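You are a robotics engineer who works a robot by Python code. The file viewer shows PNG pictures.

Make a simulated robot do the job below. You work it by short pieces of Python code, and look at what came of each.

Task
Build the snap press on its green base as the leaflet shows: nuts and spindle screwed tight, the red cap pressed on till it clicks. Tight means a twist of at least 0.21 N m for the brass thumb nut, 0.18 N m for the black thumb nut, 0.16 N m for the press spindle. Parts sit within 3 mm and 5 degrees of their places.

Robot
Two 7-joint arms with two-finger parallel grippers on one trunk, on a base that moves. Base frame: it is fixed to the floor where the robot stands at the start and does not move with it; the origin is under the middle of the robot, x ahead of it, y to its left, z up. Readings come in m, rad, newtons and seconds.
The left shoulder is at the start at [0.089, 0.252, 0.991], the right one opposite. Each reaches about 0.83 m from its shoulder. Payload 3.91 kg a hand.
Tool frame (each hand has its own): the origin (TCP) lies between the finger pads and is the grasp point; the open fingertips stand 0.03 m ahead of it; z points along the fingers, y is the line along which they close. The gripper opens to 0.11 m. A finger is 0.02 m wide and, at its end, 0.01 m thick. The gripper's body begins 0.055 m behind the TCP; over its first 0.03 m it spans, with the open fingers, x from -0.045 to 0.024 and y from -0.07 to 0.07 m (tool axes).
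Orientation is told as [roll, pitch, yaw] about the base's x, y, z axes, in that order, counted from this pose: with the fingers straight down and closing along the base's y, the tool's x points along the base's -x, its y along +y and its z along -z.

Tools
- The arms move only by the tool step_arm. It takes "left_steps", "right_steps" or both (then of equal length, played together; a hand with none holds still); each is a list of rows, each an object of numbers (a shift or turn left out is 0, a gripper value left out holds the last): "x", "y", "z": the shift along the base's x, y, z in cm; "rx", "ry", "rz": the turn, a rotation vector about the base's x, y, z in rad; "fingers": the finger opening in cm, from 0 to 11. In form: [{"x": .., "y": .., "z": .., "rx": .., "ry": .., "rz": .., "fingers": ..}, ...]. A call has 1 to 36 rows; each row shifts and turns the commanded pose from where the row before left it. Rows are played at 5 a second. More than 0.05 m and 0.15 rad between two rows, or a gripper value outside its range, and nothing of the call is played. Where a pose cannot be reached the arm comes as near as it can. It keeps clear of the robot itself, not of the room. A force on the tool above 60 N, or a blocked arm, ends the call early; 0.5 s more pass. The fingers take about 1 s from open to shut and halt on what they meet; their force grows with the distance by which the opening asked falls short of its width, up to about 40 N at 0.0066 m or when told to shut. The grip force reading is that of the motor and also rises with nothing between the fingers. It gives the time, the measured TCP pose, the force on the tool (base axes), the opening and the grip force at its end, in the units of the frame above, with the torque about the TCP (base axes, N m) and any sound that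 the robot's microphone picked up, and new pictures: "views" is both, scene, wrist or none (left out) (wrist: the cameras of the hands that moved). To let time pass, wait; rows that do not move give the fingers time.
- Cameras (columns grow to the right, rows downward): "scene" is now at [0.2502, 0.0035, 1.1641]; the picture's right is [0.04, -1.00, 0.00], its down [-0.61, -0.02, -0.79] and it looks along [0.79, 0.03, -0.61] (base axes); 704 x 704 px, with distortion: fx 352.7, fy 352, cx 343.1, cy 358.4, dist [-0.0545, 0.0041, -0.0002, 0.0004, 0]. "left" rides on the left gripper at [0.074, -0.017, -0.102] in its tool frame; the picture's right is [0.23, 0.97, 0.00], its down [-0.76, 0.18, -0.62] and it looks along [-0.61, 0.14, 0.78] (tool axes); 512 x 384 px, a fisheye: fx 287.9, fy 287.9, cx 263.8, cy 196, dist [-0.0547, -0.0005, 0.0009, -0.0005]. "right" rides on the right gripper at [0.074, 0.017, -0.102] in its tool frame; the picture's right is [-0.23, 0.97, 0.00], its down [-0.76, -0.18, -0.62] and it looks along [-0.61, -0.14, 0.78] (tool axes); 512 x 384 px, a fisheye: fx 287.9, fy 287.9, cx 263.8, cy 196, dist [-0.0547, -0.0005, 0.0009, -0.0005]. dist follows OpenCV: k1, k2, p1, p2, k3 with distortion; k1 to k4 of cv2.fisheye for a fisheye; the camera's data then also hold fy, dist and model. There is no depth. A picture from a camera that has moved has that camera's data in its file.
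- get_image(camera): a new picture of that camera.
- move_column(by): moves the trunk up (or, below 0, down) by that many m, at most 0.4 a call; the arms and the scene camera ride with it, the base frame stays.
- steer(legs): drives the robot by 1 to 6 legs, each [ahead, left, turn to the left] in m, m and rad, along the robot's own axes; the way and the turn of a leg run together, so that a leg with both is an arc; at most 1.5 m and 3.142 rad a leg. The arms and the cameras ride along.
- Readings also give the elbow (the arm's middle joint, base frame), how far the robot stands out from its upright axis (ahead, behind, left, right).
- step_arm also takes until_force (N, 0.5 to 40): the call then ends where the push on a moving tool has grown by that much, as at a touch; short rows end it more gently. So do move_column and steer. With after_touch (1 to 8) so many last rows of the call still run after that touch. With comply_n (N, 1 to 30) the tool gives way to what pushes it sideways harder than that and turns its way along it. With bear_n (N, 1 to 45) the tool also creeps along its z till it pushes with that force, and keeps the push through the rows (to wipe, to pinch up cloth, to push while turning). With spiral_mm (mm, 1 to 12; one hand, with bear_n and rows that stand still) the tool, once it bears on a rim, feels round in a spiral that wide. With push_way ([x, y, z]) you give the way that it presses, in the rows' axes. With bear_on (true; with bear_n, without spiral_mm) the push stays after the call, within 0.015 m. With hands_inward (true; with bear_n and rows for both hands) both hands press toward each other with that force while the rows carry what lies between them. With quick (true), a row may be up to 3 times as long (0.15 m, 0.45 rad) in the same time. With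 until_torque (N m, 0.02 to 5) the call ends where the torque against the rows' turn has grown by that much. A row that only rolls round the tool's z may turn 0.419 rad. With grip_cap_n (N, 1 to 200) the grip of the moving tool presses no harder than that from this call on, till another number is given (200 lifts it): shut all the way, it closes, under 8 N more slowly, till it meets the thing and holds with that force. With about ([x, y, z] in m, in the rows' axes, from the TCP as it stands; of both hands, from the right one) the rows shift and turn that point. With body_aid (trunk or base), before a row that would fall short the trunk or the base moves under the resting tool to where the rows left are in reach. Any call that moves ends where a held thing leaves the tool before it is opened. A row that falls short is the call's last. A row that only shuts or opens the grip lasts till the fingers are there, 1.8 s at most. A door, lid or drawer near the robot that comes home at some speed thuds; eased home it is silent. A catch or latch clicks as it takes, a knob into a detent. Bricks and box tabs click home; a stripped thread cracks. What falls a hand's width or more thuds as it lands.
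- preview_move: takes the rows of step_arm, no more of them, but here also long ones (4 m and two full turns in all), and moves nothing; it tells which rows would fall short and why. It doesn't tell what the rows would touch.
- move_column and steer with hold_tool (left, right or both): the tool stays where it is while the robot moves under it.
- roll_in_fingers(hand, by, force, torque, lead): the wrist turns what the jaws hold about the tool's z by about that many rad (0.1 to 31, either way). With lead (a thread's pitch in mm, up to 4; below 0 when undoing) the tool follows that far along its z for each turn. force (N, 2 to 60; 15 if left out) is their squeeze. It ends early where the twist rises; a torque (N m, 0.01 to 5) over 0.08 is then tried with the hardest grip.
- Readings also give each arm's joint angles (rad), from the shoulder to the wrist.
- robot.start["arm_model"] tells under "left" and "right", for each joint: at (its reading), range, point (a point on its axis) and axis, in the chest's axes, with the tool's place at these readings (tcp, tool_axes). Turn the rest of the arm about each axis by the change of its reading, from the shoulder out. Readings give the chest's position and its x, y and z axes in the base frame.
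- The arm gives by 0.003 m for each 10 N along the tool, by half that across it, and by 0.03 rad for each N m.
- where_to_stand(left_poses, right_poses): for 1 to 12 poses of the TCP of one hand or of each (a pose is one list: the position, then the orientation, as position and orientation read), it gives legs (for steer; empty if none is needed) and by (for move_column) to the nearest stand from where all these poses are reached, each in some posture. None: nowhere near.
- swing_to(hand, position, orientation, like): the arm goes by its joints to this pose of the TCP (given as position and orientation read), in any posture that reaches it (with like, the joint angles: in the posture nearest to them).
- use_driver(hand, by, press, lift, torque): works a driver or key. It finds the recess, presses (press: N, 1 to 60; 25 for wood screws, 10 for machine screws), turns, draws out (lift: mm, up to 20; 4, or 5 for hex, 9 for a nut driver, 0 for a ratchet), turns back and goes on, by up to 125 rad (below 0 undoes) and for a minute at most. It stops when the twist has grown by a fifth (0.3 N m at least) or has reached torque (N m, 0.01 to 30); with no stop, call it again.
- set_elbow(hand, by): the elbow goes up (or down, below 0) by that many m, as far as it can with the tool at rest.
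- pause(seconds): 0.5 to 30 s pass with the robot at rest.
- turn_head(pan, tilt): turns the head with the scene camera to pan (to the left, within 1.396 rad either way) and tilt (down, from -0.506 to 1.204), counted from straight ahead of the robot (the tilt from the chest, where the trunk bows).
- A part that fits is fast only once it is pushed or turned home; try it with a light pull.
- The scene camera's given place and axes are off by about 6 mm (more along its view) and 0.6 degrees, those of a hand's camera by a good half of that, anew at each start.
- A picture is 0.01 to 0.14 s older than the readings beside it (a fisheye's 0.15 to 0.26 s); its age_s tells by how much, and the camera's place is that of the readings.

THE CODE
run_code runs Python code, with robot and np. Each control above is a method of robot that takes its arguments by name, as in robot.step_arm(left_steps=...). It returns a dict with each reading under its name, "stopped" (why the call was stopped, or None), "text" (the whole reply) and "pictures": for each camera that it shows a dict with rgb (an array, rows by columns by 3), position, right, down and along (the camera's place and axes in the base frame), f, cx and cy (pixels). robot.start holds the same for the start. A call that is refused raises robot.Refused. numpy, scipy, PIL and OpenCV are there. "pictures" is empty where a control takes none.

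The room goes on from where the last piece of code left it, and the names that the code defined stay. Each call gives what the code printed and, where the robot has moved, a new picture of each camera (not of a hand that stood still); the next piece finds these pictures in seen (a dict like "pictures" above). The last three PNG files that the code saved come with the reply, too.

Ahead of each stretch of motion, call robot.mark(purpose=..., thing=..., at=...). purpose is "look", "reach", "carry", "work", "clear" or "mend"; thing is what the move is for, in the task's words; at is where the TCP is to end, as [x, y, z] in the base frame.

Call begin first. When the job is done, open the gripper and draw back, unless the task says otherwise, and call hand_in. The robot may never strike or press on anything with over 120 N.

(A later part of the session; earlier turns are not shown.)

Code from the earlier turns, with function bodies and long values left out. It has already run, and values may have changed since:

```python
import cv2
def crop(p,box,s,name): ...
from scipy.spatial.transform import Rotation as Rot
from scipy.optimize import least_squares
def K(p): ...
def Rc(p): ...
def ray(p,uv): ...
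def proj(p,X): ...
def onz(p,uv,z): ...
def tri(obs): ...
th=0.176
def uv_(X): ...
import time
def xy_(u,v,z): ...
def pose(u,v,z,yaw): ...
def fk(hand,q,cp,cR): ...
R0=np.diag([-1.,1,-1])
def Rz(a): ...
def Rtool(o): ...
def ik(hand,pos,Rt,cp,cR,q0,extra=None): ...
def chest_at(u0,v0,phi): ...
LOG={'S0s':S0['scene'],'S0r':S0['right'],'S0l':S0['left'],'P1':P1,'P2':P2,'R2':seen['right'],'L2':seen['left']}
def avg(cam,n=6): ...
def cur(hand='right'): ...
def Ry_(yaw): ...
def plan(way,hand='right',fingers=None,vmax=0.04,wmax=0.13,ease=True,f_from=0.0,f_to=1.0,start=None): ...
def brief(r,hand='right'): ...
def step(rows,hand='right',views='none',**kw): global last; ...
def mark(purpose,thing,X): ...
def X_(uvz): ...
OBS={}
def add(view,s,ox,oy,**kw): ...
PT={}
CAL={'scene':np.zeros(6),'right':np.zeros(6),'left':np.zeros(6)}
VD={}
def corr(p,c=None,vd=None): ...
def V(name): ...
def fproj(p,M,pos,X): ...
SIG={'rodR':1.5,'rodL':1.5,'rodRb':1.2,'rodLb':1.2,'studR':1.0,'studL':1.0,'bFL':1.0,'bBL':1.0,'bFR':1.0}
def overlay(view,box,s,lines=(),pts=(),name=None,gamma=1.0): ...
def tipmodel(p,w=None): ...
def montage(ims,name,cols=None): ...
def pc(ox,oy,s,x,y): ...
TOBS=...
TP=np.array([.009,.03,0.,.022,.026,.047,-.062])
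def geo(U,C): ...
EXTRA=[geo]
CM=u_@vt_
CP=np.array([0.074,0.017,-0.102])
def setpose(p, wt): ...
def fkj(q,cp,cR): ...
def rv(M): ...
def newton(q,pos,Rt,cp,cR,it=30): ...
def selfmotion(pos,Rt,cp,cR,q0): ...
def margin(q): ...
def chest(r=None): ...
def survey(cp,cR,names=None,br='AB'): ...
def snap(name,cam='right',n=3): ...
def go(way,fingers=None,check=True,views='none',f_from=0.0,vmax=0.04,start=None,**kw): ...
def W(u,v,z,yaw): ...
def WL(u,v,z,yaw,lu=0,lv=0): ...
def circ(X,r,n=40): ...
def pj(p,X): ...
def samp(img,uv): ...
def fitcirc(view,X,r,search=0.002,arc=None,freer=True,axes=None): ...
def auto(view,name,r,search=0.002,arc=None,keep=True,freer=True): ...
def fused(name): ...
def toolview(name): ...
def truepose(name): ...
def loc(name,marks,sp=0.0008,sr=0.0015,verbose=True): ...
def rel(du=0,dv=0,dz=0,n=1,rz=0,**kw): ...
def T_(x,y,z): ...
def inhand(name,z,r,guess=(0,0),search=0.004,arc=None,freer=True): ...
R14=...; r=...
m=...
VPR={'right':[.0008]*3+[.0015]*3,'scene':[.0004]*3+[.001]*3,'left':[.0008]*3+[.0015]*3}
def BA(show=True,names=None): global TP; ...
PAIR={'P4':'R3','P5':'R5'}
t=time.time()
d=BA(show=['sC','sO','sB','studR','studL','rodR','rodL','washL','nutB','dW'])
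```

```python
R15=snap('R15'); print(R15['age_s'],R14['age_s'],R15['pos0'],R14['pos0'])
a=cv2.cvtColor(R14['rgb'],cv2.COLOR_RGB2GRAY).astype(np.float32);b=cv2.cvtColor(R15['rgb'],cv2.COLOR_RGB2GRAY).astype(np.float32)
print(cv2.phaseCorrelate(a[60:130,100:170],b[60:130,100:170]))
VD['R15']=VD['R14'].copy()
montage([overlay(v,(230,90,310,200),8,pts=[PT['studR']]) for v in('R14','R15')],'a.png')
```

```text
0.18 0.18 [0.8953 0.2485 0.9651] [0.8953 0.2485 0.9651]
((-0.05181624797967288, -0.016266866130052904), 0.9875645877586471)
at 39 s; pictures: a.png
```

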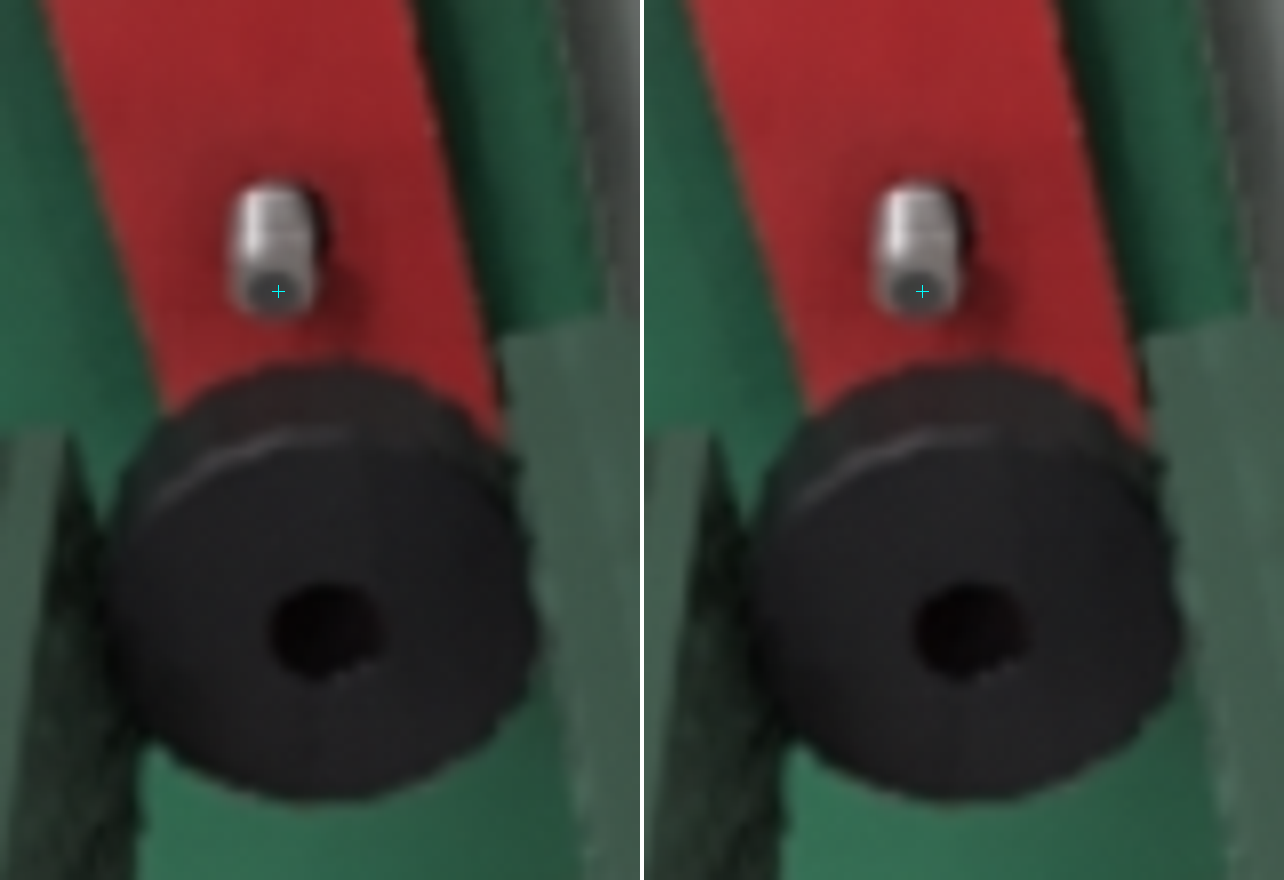

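```python
r=robot.pause(seconds=0.5); last=r; brief(r)
R15=snap('R15'); P15=snap('P15','scene',5); print(R15['age_s'],R15['pos0'],R14['pos0'])
b=cv2.cvtColor(R15['rgb'],cv2.COLOR_RGB2GRAY).astype(np.float32)
print(cv2.phaseCorrelate(a[60:130,100:170],b[60:130,100:170]))
tp,tR=truepose('R14')
montage([overlay('P15',(315,290,385,375),9,lines=tipmodel(dict(tcp=t_,Rt=R_,width=.0247))[:2],pts=[PT['studR'],PT['rodR']],gamma=0.7) for t_,R_ in((tp,tR),(R15['tcp0'],R15['Rt0']))],'a.png')
```

```text
t 39.4 uvz [0.909  0.0139 0.8637] ori [ 0.009 -0.001 -1.574] F(uvz) [-0.5 -0.7  0.1] T [-0.01  0.03  0.02] w 0.0247 gf 39.4
   q [2.293, 1.342, -1.492, 1.796, -1.52, 1.73, -0.271] elbow [ 0.801 -0.269  1.002] chest z 1.0023 stopped: None
0.191 [0.8954 0.248  0.9655] [0.8953 0.2485 0.9651]
((5.704086522438182, 2.841849271877301), 0.030284030385959296)
at 39 s; pictures: scene, a.png
```

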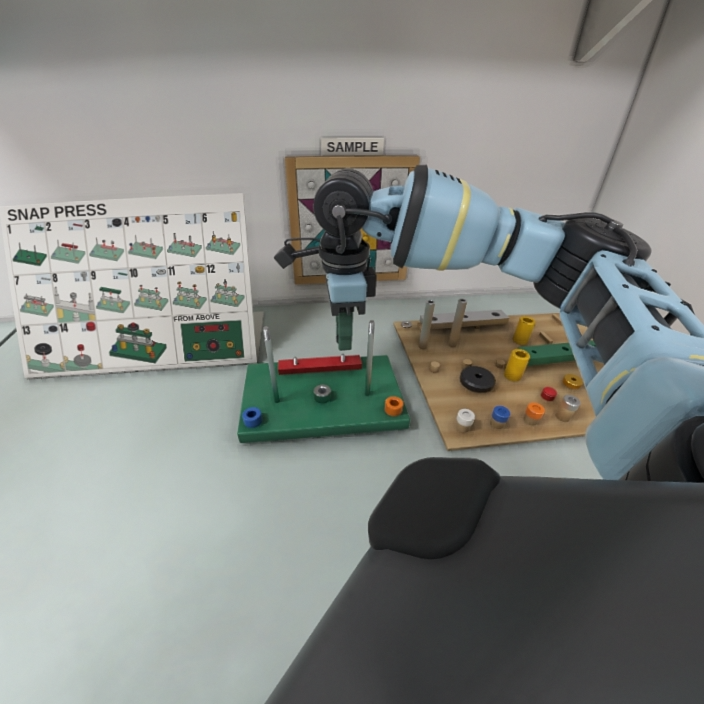

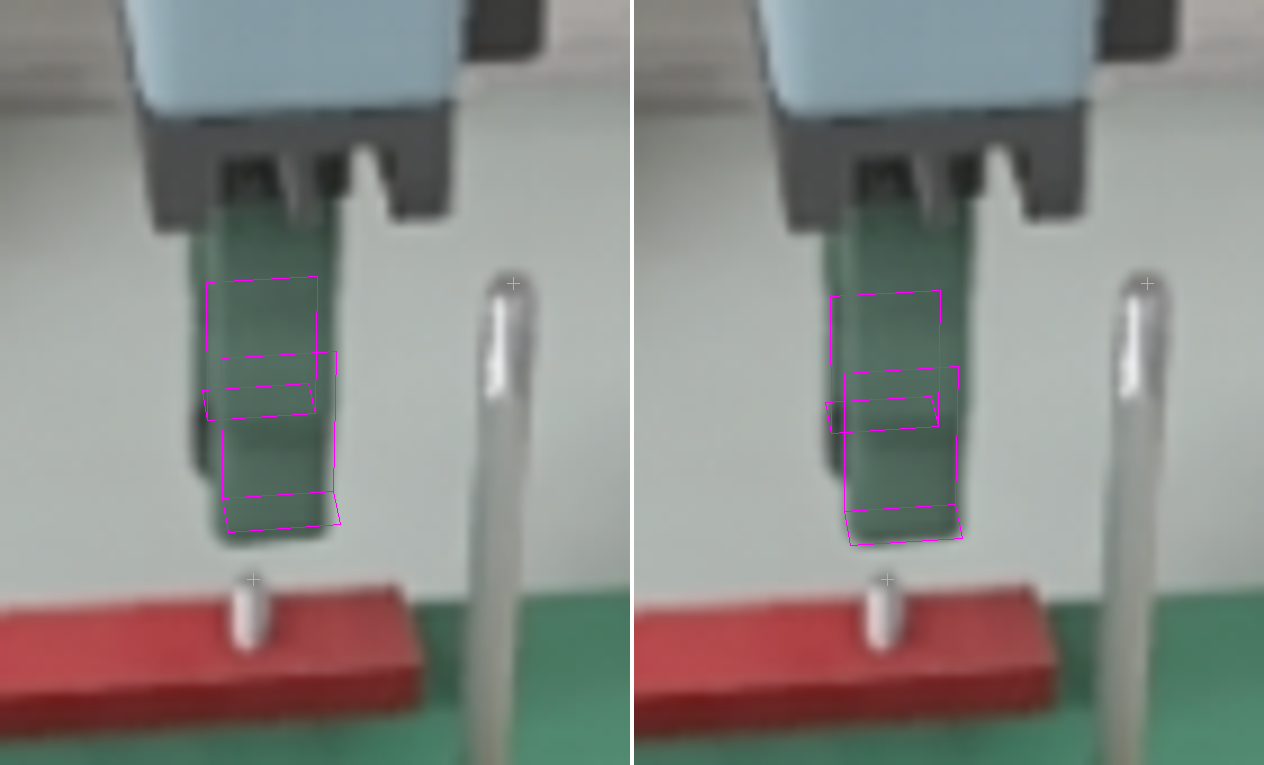

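```python
VD['R15']=np.zeros(6)
def track(src,dst,uv,h=7):
    a=cv2.cvtColor(LOG[src]['rgb'],cv2.COLOR_RGB2GRAY).astype(np.float32);b=cv2.cvtColor(LOG[dst]['rgb'],cv2.COLOR_RGB2GRAY).astype(np.float32)
    p1,st,err=cv2.calcOpticalFlowPyrLK(a.astype(np.uint8),b.astype(np.uint8),np.array([uv],np.float32).reshape(1,1,2),None,winSize=(2*h+1,2*h+1),maxLevel=1)
    return p1.ravel().astype(float)
m2={k:track('R14','R15',v) for k,v in m.items()}
print({k:(m2[k]-np.array(m[k])).round(1) for k in m})
for k in m: del OBS[k]['R14']; OBS[k]['R15']=m2[k]
d=BA(show=['sC','studR','studL'])
tp,tR=truepose('R15'); print(uv_(tp),(uv_(tp-R15['tcp0'])*1000).round(1),(Rot.from_matrix(tR@R0.T).as_euler('xyz')-[0,0,th]).round(4))
for z in (.019,.020,.021,.022):
    inhand('R15',z,0.003,(-.002,0),0.002); inhand('R15',z,0.0128,(-.002,0),0.001,arc=(2.2,4.1),freer=False)
tv=toolview('R15')
overlay(tv,(230,115,310,200),10,lines=[circ([-.0026,-.0002,.0205],.0128),circ([-.0026,-.0002,.0205],.003),circ([-.0026,-.0002,.0335],.0128)],name='a.png',gamma=0.5)
```

```text
{'sC': array([-1.9,  3.7]), 'studR': array([0.9, 5.5]), 'rodRb': array([-1.3,  5.1]), 'sO': array([-1.4,  5.5]), 'washL': array([ 2.5, -5.7]), 'bBL': array([0.9, 5.3])}
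scene [ 3.4 -1.8 -2.7 -2.5  9.   1. ] +- [0.7 0.8 0.9 1.3 1.2 1.1]
right [-3.3 -1.7  9.5  0.9  7.4 -1.5] +- [0.2 0.5 0.8 1.4 1.2 1.1]
rms {'P1': 0.33, 'P3': 0.48, 'P4': 0.42, 'P6': 0.5, 'R10': 0.2, 'R11': 0.17, 'R12': 0.39, 'R15': 1.73, 'R2': 0.48, 'R3': 0.62, 'R5': 0.47, 'R6': 0.31, 'R7': 0.24, 'R8': 0.29, 'R9': 0.44, 'S0s': 0.33}
TP [  9.5133  29.4816   0.6894  23.197   25.129   45.8813 -64.163 ]
sC      [0.8336 0.0549 0.7995] sd [0.4 0.4 1. ] maxres 0.6 P3
studR   [0.9075 0.0145 0.8098] sd [0.5 0.6 1.1] maxres 0.6 R5
studL   [0.9073 0.0946 0.8098] sd [0.5 0.5 1.1] maxres 0.7 P4
[0.9088 0.0133 0.8641] [-0.1 -0.6  0.4] [ 0.0093 -0.0018 -1.5747]
in hand [-1.62 -0.2  19.  ] r 3.12 q 0.40
in hand [-1.34 -0.37 19.  ] r 12.80 q 0.39
in hand [-2.26 -0.32 20.  ] r 3.15 q 0.40
in hand [-2.1  -0.47 20.  ] r 12.80 q 0.39
in hand [-2.9  -0.43 21.  ] r 3.18 q 0.40
in hand [-2.88 -0.6  21.  ] r 12.80 q 0.39
in hand [-3.54 -0.55 22.  ] r 3.21 q 0.40
in hand [-3.68 -0.74 22.  ] r 12.80 q 0.39
at 39 s; pictures: a.png
```

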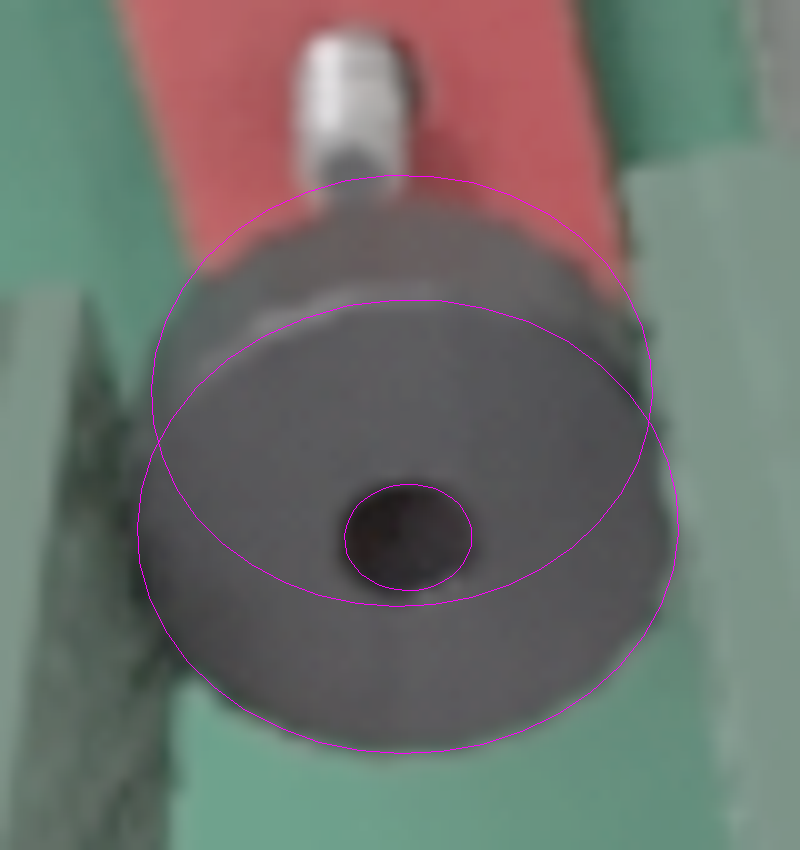

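```python
del OBS['washL']['R15']
d=BA(show=['sC','studR','studL'])
tp,tR=truepose('R15'); print(uv_(tp))
ims=[]
for x,z in ((-.0015,.019),(-.003,.021)):
    C=tp+tR@np.array([x,0,z]); ims.append(overlay('P15',(330,325,360,365),22,lines=[circ(C,.013),circ(C-[0,0,.011],.013)]+tipmodel(dict(tcp=tp,Rt=tR,width=.0247))[:2],pts=[PT['studR']],gamma=0.7))
montage(ims,'a.png')
```

```text
scene [ 3.4 -1.4 -2.8 -1.5  9.1  0.7] +- [0.7 0.8 0.9 1.3 1.2 1.1]
right [-3.2 -1.7  9.6  1.6  6.8 -2.2] +- [0.2 0.5 0.8 1.4 1.2 1.1]
rms {'P1': 0.28, 'P3': 0.5, 'P4': 0.4, 'P6': 0.48, 'R10': 0.18, 'R11': 0.16, 'R12': 0.36, 'R15': 0.24, 'R2': 0.45, 'R3': 0.59, 'R5': 0.45, 'R6': 0.31, 'R7': 0.24, 'R8': 0.3, 'R9': 0.45, 'S0s': 0.32}
TP [  9.5114  29.5093   0.6856  23.0715  25.1548  45.9274 -64.0953]
sC      [0.8336 0.0548 0.7996] sd [0.4 0.4 1. ] maxres 0.6 P3
studR   [0.9075 0.0146 0.8097] sd [0.5 0.6 1.1] maxres 0.4 R3
studL   [0.9074 0.0945 0.8097] sd [0.5 0.5 1.1] maxres 0.6 P4
[0.909  0.0133 0.8638]
at 39 s; pictures: a.png
```

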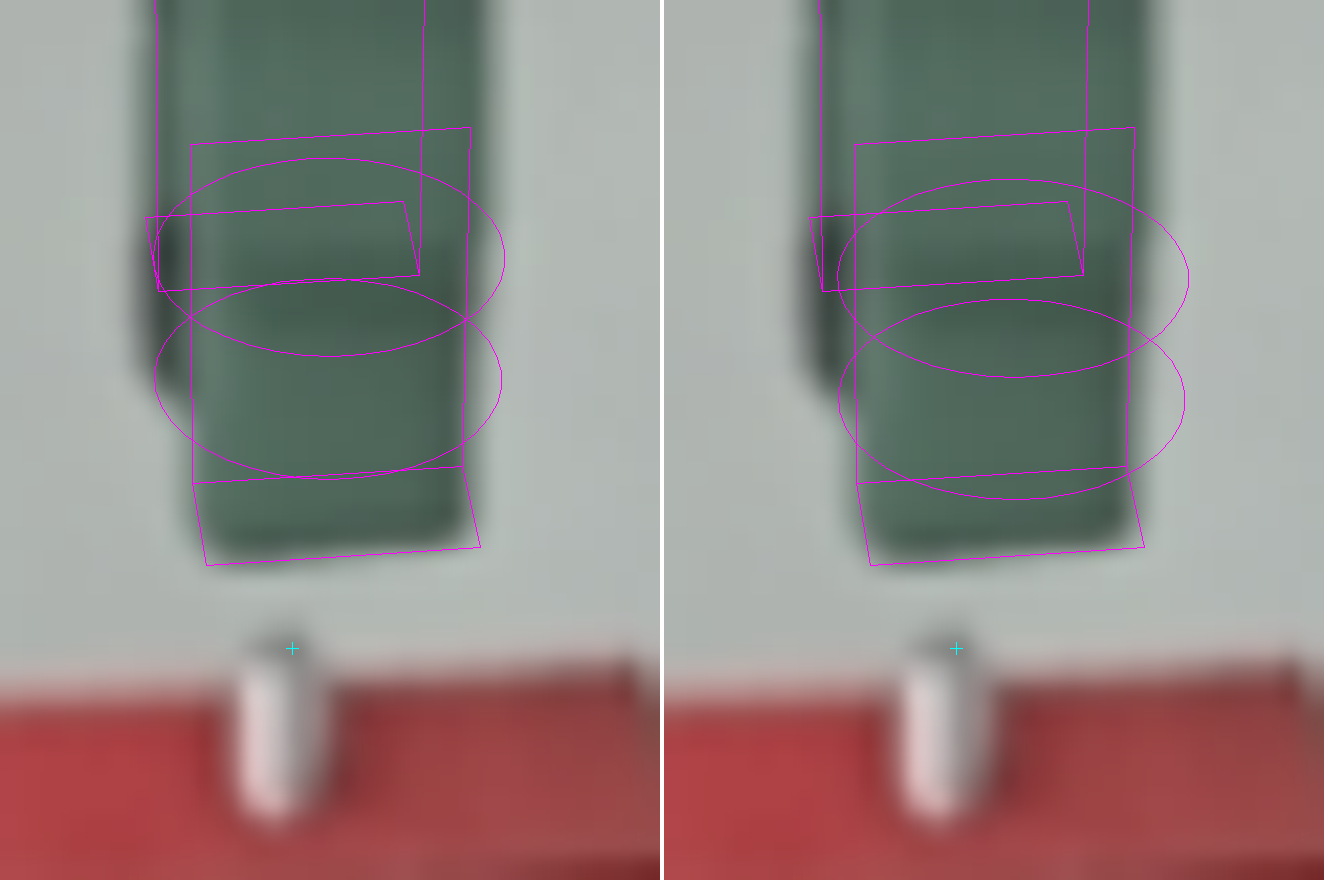

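```python
B=PT['nutB']
a_=overlay('R8',(135,115,215,195),8,lines=[circ(B,.012),circ(B,.003),circ(B-[0,0,.001],.013),circ(B-[0,0,.012],.013)],gamma=0.5)
b_=overlay('R7',(165,80,245,160),8,lines=[circ(B,.012),circ(B,.003),circ(B-[0,0,.001],.013),circ(B-[0,0,.012],.013)],gamma=0.5)
ims=[a_,b_]
for x,z in ((-.0005,.0173),(-.003,.021)):
    C=np.array([x,0,z]);ims.append(overlay(tv,(230,120,310,200),8,lines=[circ(C,.012),circ(C,.003),circ(C+[0,0,.001],.013),circ(C+[0,0,.012],.013)]+tipmodel(dict(tcp=np.zeros(3),Rt=np.eye(3),width=.0247))[:2],gamma=0.5))
montage(ims,'a.png',2)
```

```text
at 39 s; pictures: a.png
```

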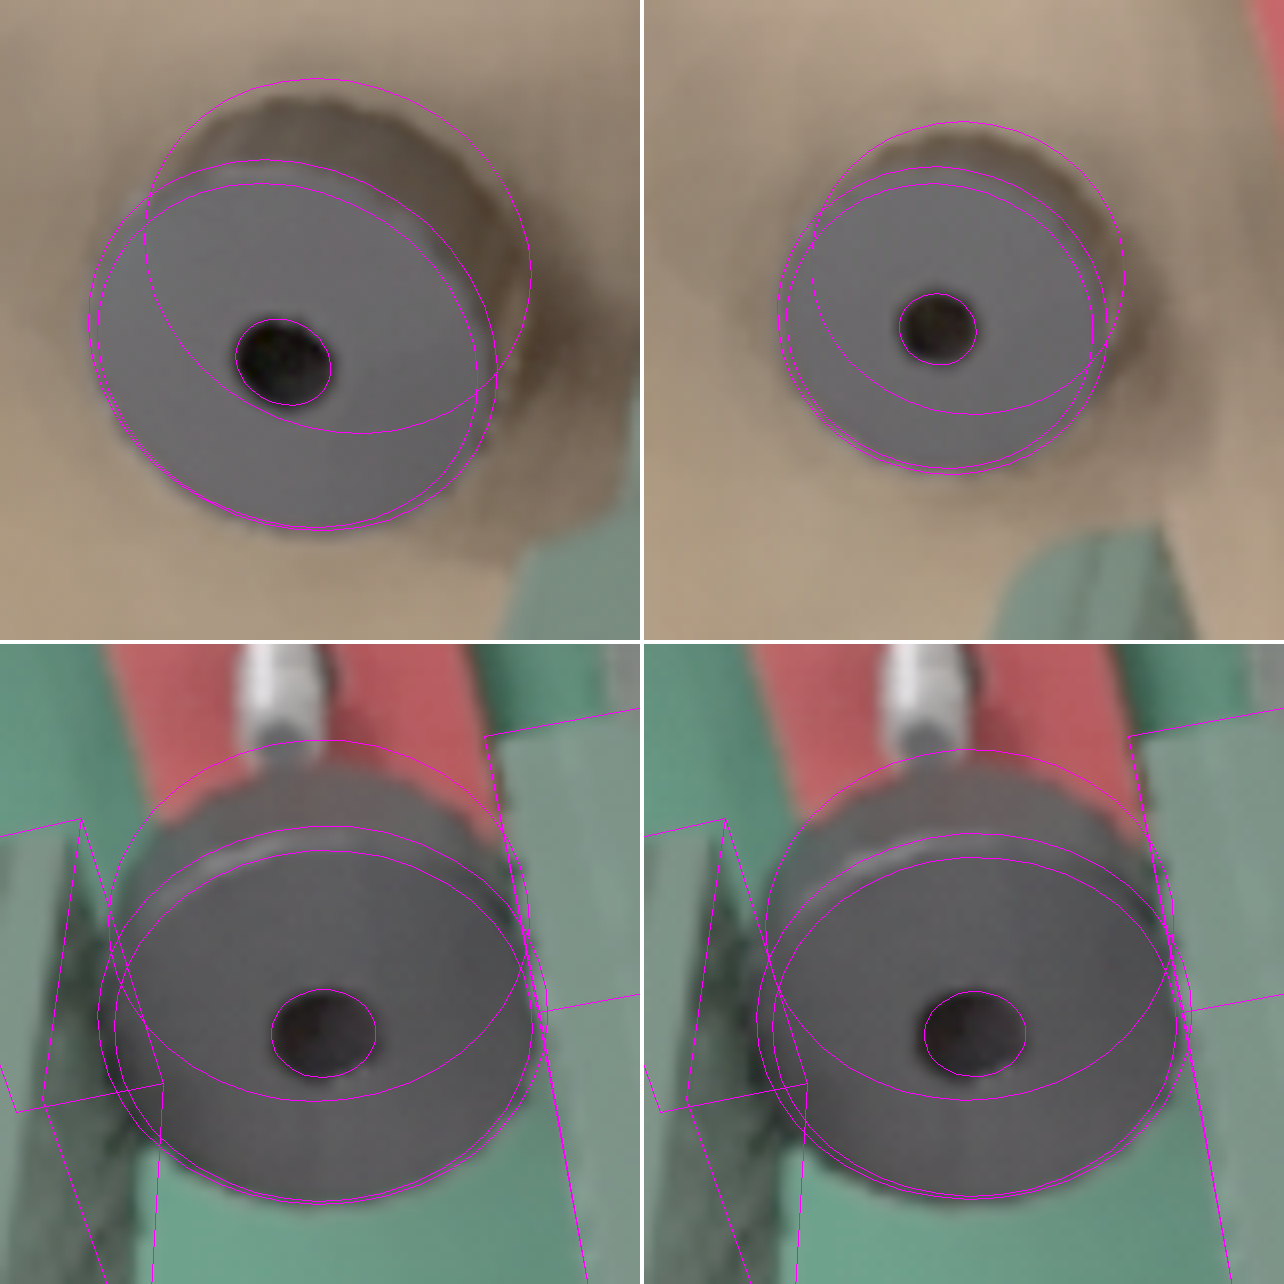

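```python
def go(way,fingers=None,check=True,views='none',f_from=0.0,vmax=0.04,start=None,still=1,**kw):
    rows=plan(way,fingers=fingers,f_from=f_from,vmax=vmax,start=start)+[dict() for i in range(still)]
    if check:
        t=robot.preview_move(right_steps=rows)['text']
        if 'every row is in reach' not in t: raise RuntimeError(t)
    return step(rows,views=views,**kw)
r=go([W(0.9075,0.0158,0.846,-1.571)],start=(tp,tR),vmax=0.01)
R16=snap('R16')
tp,tR=loc('R16',{'sC':0.013})
NA=np.array([-.0012,0,.0305]); print('nut bottom',uv_(tp+tR@NA),'stud',uv_(PT['studR']))
```

```text
t 40.4 uvz [0.9059 0.0151 0.8471] ori [ 0.001 -0.001 -1.573] F(uvz) [-0.1  0.3 -0.5] T [ 0.03 -0.01 -0.02] w 0.0247 gf 40.2
   q [2.258, 1.344, -1.503, 1.806, -1.529, 1.689, -0.262] elbow [ 0.798 -0.272  1.001] chest z 1.0023 stopped: None
   >> right joints allow a turn about the tool's z of: [3.142, -2.618]
   sC r 12.85 q 0.51 [0.4 0.3]
loc R16 [0.9056 0.0154 0.8473] [ 0.0007 -0.0005 -1.5731] res [-0.   0.1]
nut bottom [0.9057 0.0142 0.8168] stud [0.9075 0.0146 0.8097]
at 40 s; pictures: scene, right
```

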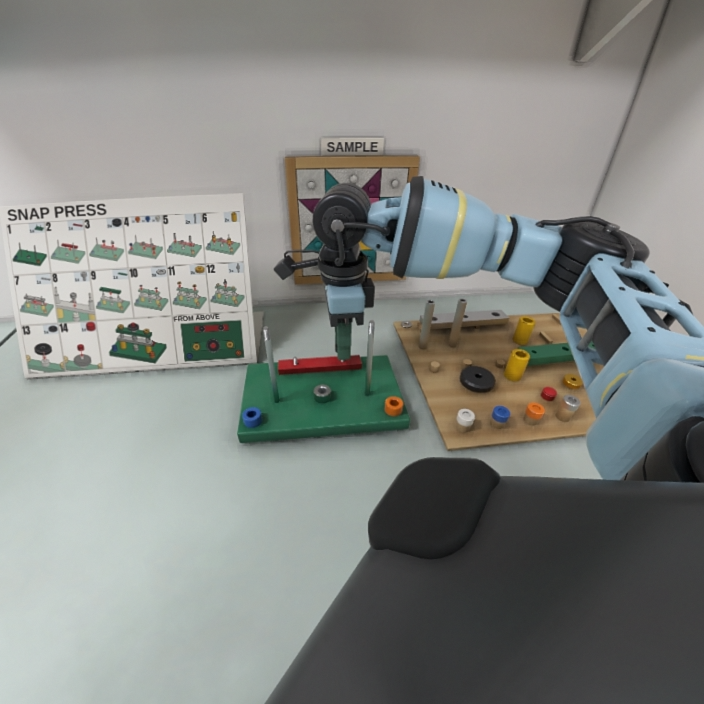

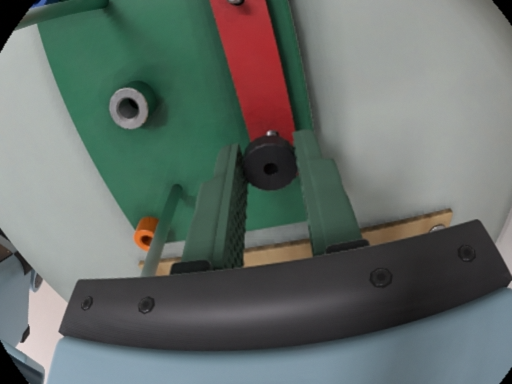

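```python
r=step(rel(0.0016,0.0004,-0.002)+rel(dz=-0.012,n=8),until_force=4)
R17=snap('R17')
tp,tR=loc('R17',{'sC':0.013}); print('nut bottom',uv_(tp+tR@NA),'stud',uv_(PT['studR']))
C=inhand('R17',0.0185,0.003,(-.002,0),0.002)
overlay('R17',(220,100,320,200),9,name='a.png',gamma=0.6,lines=[circ(PT['studR']-[0,0,.012],.003)])
```

```text
t 43.0 uvz [0.908  0.0154 0.8334] ori [ 0.001 -0.003 -1.573] F(uvz) [-0.5 -0.6 -0.3] T [-0.03  0.01  0.03] w 0.0248 gf 40.4
   q [2.231, 1.347, -1.511, 1.805, -1.543, 1.656, -0.269] elbow [ 0.798 -0.272  0.998] chest z 1.0023 stopped: stopped in row 9 (right hand): the force on the tool changed by as much as was asked; the commanded pose now lies on the row's line, as far along as the tool got
   >> right joints allow a turn about the tool's z of: [3.142, -2.618]
   >> stopped in row 9 (right hand): the force on the tool changed by as much as was asked; the commanded pose now lies on the row's line, as far along as the tool got
   sC r 13.03 q 0.49 [-0.2 -0.5]
loc R17 [0.908  0.0157 0.8331] [ 0.0003 -0.0017 -1.5732] res [-0.  -0.1]
nut bottom [0.908  0.0144 0.8026] stud [0.9075 0.0146 0.8097]
in hand [-1.25 -0.27 18.5 ] r 3.07 q 0.35
at 43 s; pictures: scene, right, a.png
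```

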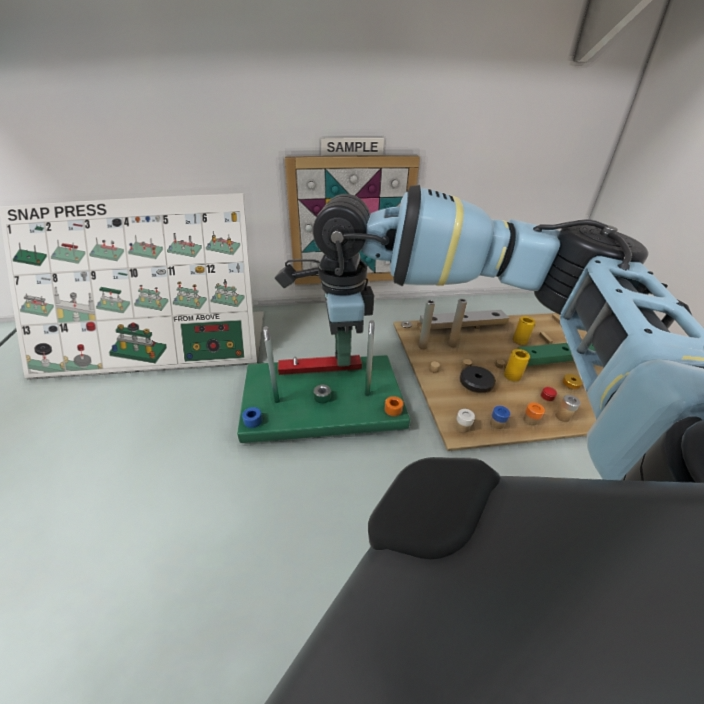

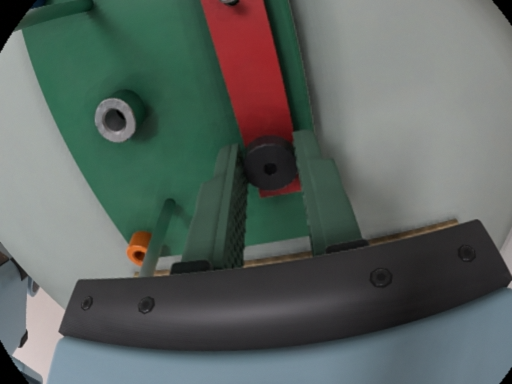

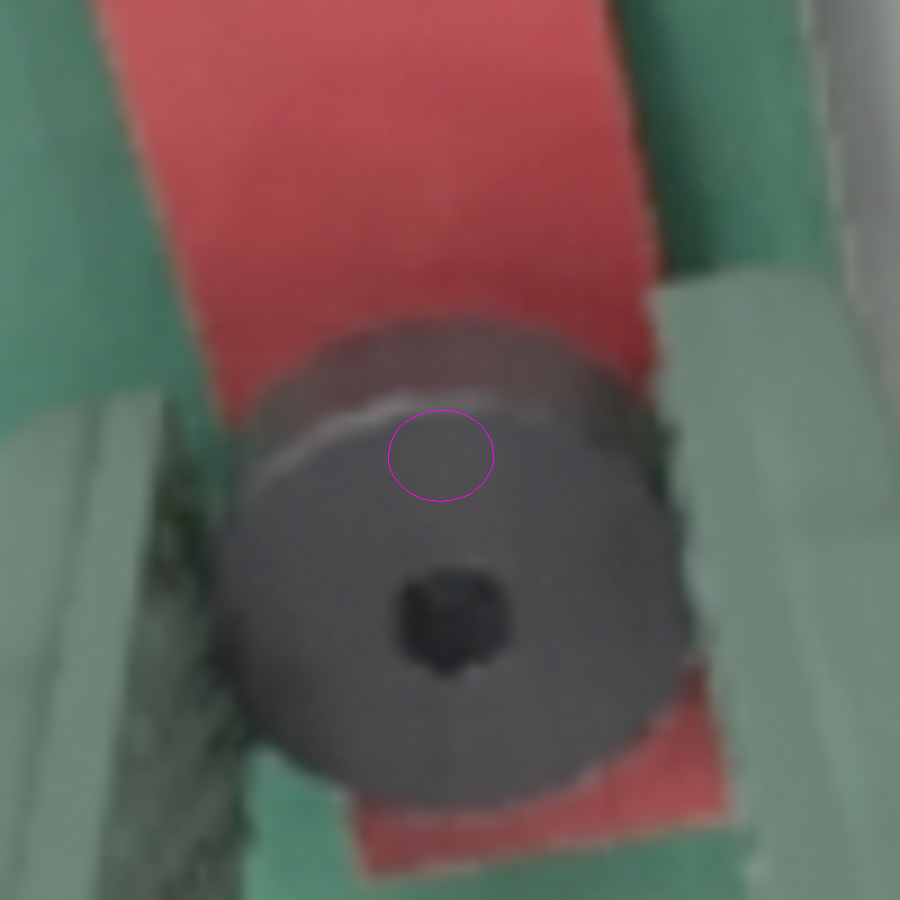

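```python
mark('work','black thumb nut',xy_(0.9075,0.0146,0.831))
r=step([dict(fingers=3.3),dict()]+rel(-0.0005,-0.0011,0.002)+[dict()])
R18=snap('R18'); tp,tR=loc('R18',{'sC':0.013})
def nuttop(name,axis,z0,r,rs=0.003):
    """height of a hole's top that lies on a known upright axis"""
    C,rr,q=fitcirc(name,[axis[0],axis[1],z0],r,rs); p=V(name); o=np.array(p['position']); d_=C-o
    t=np.dot(axis[:2]-o[:2],d_[:2])/np.dot(d_[:2],d_[:2]); X=o+t*d_
    print('top z %.4f'%X[2],'side miss %.1f mm'%(1000*np.linalg.norm(X[:2]-axis[:2])),'r %.2f q %.2f'%(rr*1000*t,q)); return X[2]
nuttop('R18',PT['studR'],0.8145,0.003)
r=robot.roll_in_fingers(hand='right',by=9.4,force=15,torque=0.27,lead=1.0); last=r; brief(r)
R19=snap('R19'); VD['R19']=np.zeros(6)
nuttop('R19',PT['studR'],0.813,0.003)
```

```text
t 44.2 uvz [0.9068 0.0147 0.8353] ori [-0.007 -0.002 -1.575] F(uvz) [ 0.3  0.7 -0.5] T [ 0.02 -0.    0.  ] w 0.0328 gf 0.1
   q [2.231, 1.349, -1.508, 1.803, -1.534, 1.662, -0.271] elbow [ 0.796 -0.271  0.998] chest z 1.0023 stopped: None
   >> right joints allow a turn about the tool's z of: [3.142, -2.618]
   sC r 13.15 q 0.49 [-2.4 -1. ]
loc R18 [0.9082 0.0149 0.8337] [-0.0063 -0.001  -1.5743] res [ 0.2 -0.3]
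top z 0.8155 side miss 0.1 mm r 3.10 q 0.36
t 81.7 uvz [0.9073 0.016  0.8336] ori [-0.006 -0.002 -1.551] F(uvz) [-0.3  0.6  0.1] T [-0.01 -0.05  0.01] w 0.0393 gf 0.1
   q [1.641, 1.274, -0.796, 1.799, -1.669, 1.836, -0.298] elbow [ 0.797 -0.261  0.949] chest z 1.0023 stopped: None
   >> fingers rolled: 9.407
   >> strokes: 5
top z 0.8139 side miss 0.7 mm r 3.16 q 0.35
at 82 s; pictures: scene, right
```

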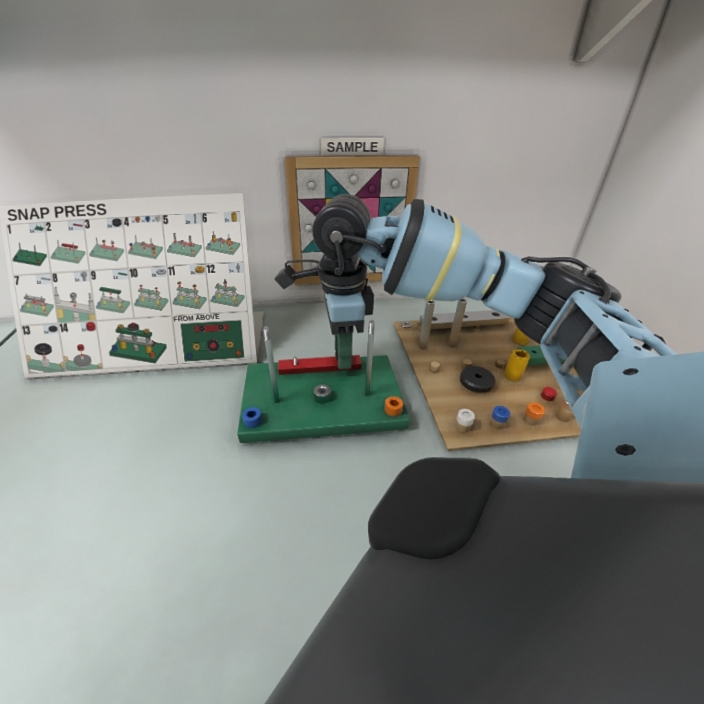

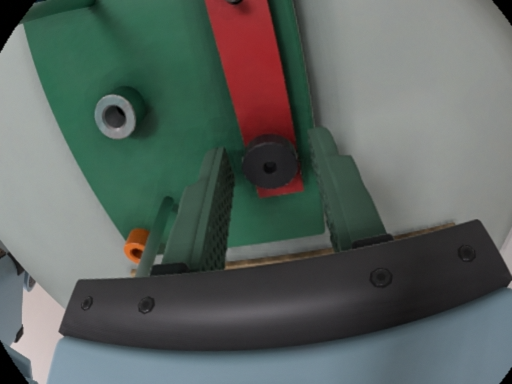

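```python
tp,tR=loc('R19',{'sC':0.013}); nuttop('R19',PT['studR'],0.813,0.003)
r=robot.set_elbow(hand='right',by=0.10); last=r; brief(r)
r=robot.roll_in_fingers(hand='right',by=31,force=15,torque=0.27,lead=1.0); last=r; brief(r)
R20=snap('R20'); tp,tR=loc('R20',{'sC':0.013})
nuttop('R20',PT['studR'],0.8095,0.003)
overlay('R20',(200,90,340,220),8,name='a.png',gamma=0.6)
```

```text
sC r 13.14 q 0.49 [-1.3  0.1]
loc R19 [0.9082 0.0157 0.8328] [-0.0057 -0.0021 -1.551 ] res [ 0.2 -0. ]
top z 0.8135 side miss 0.2 mm r 3.15 q 0.35
t 84.4 uvz [0.9072 0.0159 0.834 ] ori [-0.006 -0.002 -1.551] F(uvz) [ 0.  -0.3 -0.4] T [ 0.   -0.03  0.03] w 0.0393 gf 0.1
   q [2.847, 1.293, -2.25, 1.799, -1.415, 1.489, -0.309] elbow [ 0.792 -0.268  1.046] chest z 1.0042 stopped: None
t 153.3 uvz [0.9074 0.0149 0.8316] ori [-0.006 -0.012 -2.67 ] F(uvz) [-0.4  1.   0.2] T [ 0.02 -0.01  0.02] w 0.0393 gf 0.0
   q [1.555, 1.25, -0.689, 1.794, -1.693, 1.868, 0.81] elbow [ 0.794 -0.257  0.938] chest z 1.0042 stopped: the twist at the wrist rose to the torque asked for
   >> fingers rolled: 16.685
   >> strokes: 8
   >> stopped: the twist at the wrist rose to the torque asked for
   sC r 12.24 q 0.19 [-0.1  1.3]
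loc R20 [0.908 0.014 0.831] [-0.0051 -0.0122 -2.6691] res [0.3 0. ]
top z 0.8114 side miss 0.7 mm r 2.18 q 0.64
at 153 s; pictures: scene, right, a.png
```

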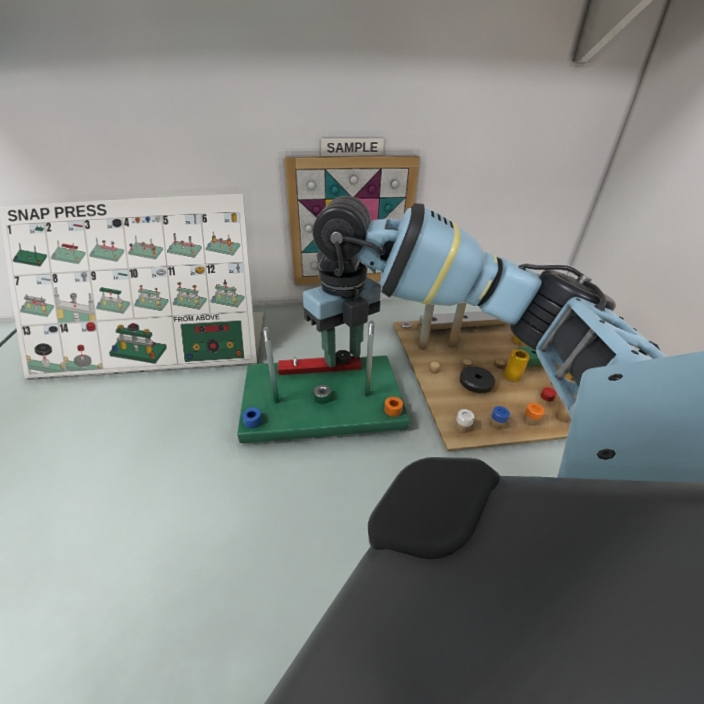

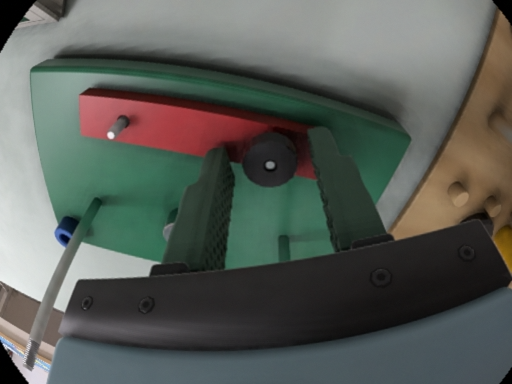

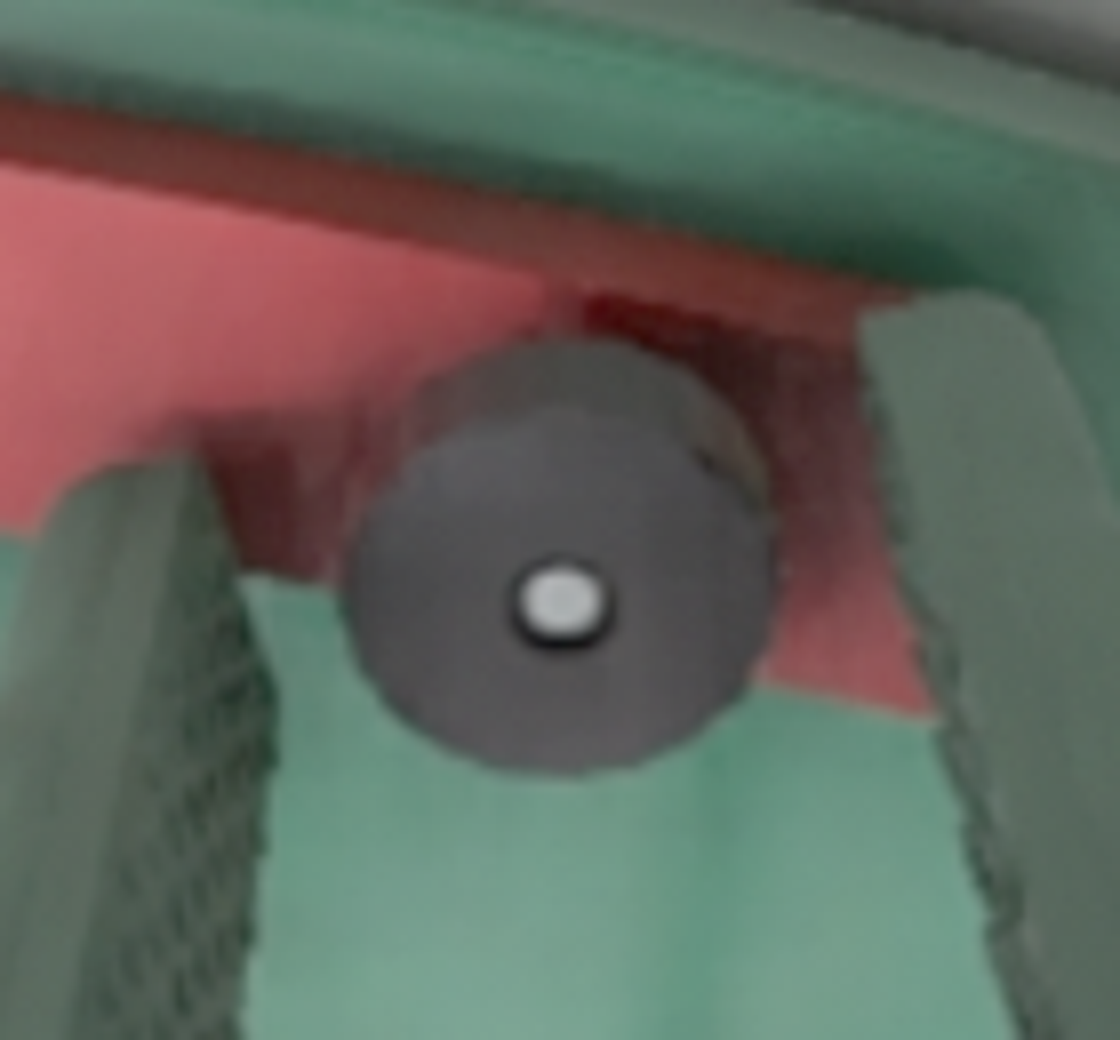

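```python
def basecheck(name):
    snap(name,'scene',4); VD[name]=np.zeros(6); o=[]
    for k,rr in (('sB',.0065),('sO',.0065)):
        C,_,q=fitcirc(name,PT[k],rr,0.003); o.append((uv_(C-PT[k])*1000).round(1)[:2].tolist())
    print('base (was [0.1,1.1],[0.1,-0.3])',o)
basecheck('P20')
mark('reach','black thumb nut',xy_(0.8022,-0.4604,0.80))
r=go([W(0.9074,0.0149,0.865,-2.6),W(0.90,-0.06,0.905,-2.2),W(0.87,-0.25,0.90,-1.8),W(0.825,-0.42,0.885,-1.6),W(0.803,-0.4604,0.84,-1.571)],fingers=3.7,f_from=0.3)
R21=snap('R21'); VD['R21']=np.zeros(6)
tp,tR=loc('R21',{'nutB':0.003,'gR':0.0043})
overlay('R21',(0,0,512,280),2.7,pts=[PT[k] for k in('nutB','gR','brassR','spT','gC')],name='a.png')
```

```text
base (was [0.1,1.1],[0.1,-0.3]) [[0.1, 1.2], [0.5, -0.6]]
t 157.1 uvz [ 0.8027 -0.4623  0.8405] ori [ 0.002  0.004 -1.575] F(uvz) [-0.5 -0.7  0.5] T [-0.01  0.02  0.01] w 0.0374 gf 0.1
   q [2.0, 2.499, -1.478, 1.759, -1.415, 1.51, -1.463] elbow [ 0.495 -0.465  1.047] chest z 1.0033 stopped: None
   >> right joints allow a turn about the tool's z of: [6.109, -1.571]
   nutB r 3.06 q 0.47 [-0.9 -0.1]
   gR r 4.12 q 0.52 [-2.6 -0.1]
loc R21 [ 0.8044 -0.4618  0.8412] [ 0.0031  0.0038 -1.574 ] res [-0.3  0.1  0.7 -0.2]
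at 157 s; pictures: scene, right, a.png
```

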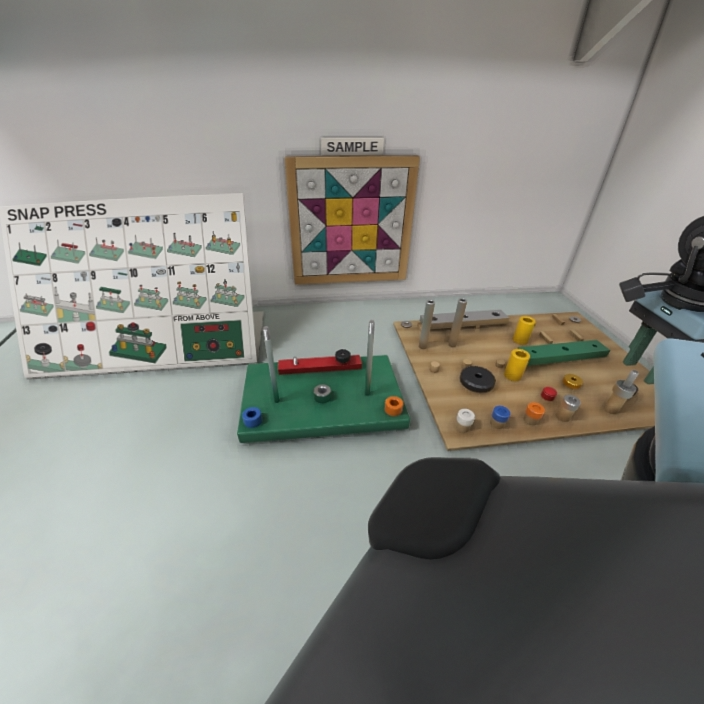

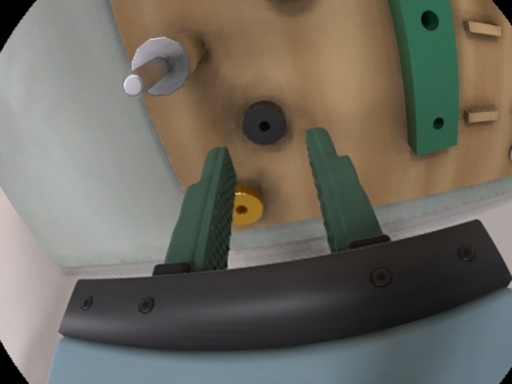

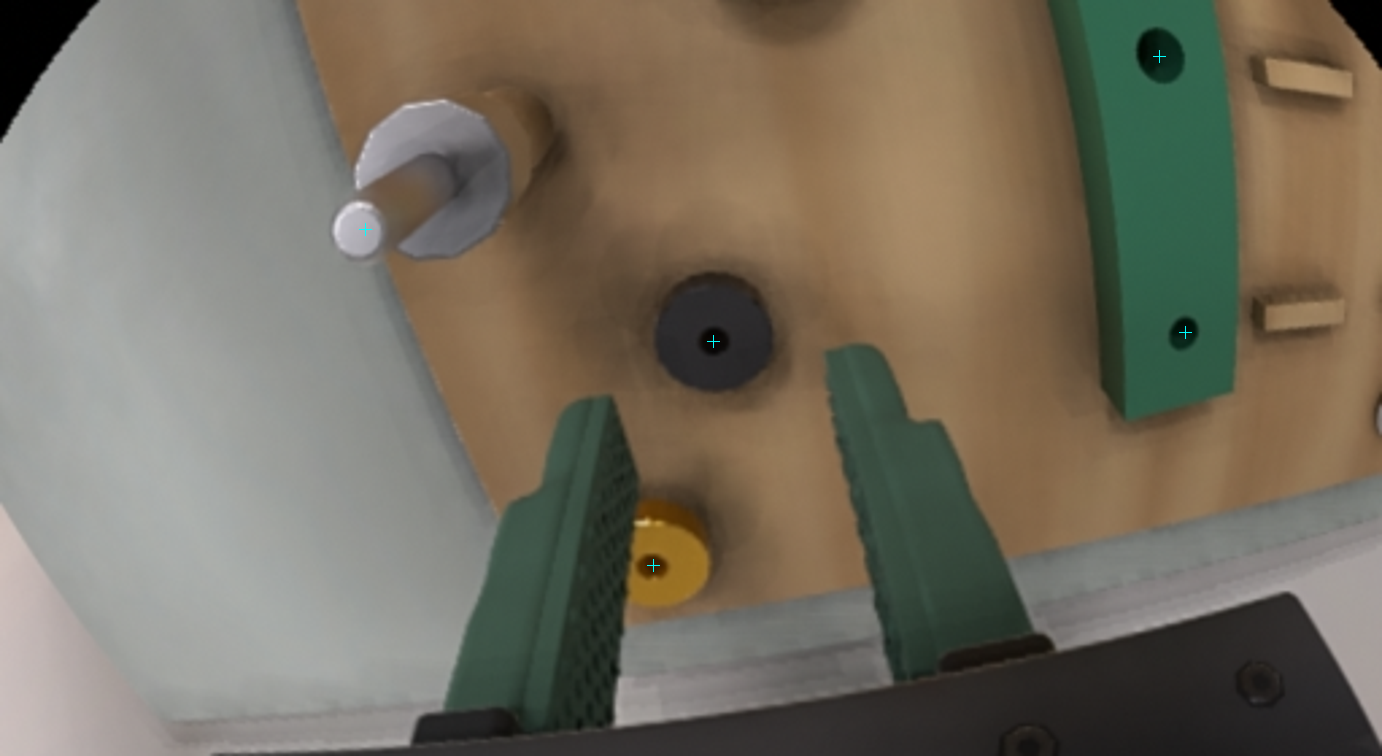

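```python
add('R21',2.7,0,0,spT=(358,229),gC=(1160,55),gR=(1183,333),brassR=(652,566),nutB=(713,341))
SIG[('spT','R21')]=0.5
r=go([W(0.8022,-0.4604,0.825,-1.571),W(0.8022,-0.4604,0.8005,-1.571)],start=(tp,tR),vmax=0.015,until_force=8)
R22=snap('R22'); tp,tR=loc('R22',{'nutB':0.003,'gR':0.0043,'gC':0.0065})
print('nut in tool',tR.T@(PT['nutB']-tp)*1000)
```

```text
t 159.1 uvz [ 0.8019 -0.4581  0.8019] ori [-0.005 -0.002 -1.568] F(uvz) [-1.1 -0.8 -0.4] T [ 0.01 -0.01 -0.03] w 0.0374 gf 0.2
   q [2.04, 2.487, -1.593, 1.784, -1.473, 1.431, -1.445] elbow [ 0.498 -0.466  1.033] chest z 1.006 stopped: None
   >> right joints allow a turn about the tool's z of: [4.538, -1.571]
   nutB r 3.11 q 0.47 [ 0.4 -0. ]
   gR r 4.17 q 0.49 [-2.5  1.4]
   gC r 6.19 q 0.50 [-0.5  0.2]
loc R22 [ 0.8024 -0.4583  0.8029] [-0.004  -0.0029 -1.5681] res [-0.5 -0.7  1.5  0.6 -0.7  0.4]
nut in tool [-1.9584 -0.1382 23.2914]
at 159 s; pictures: scene, right
```

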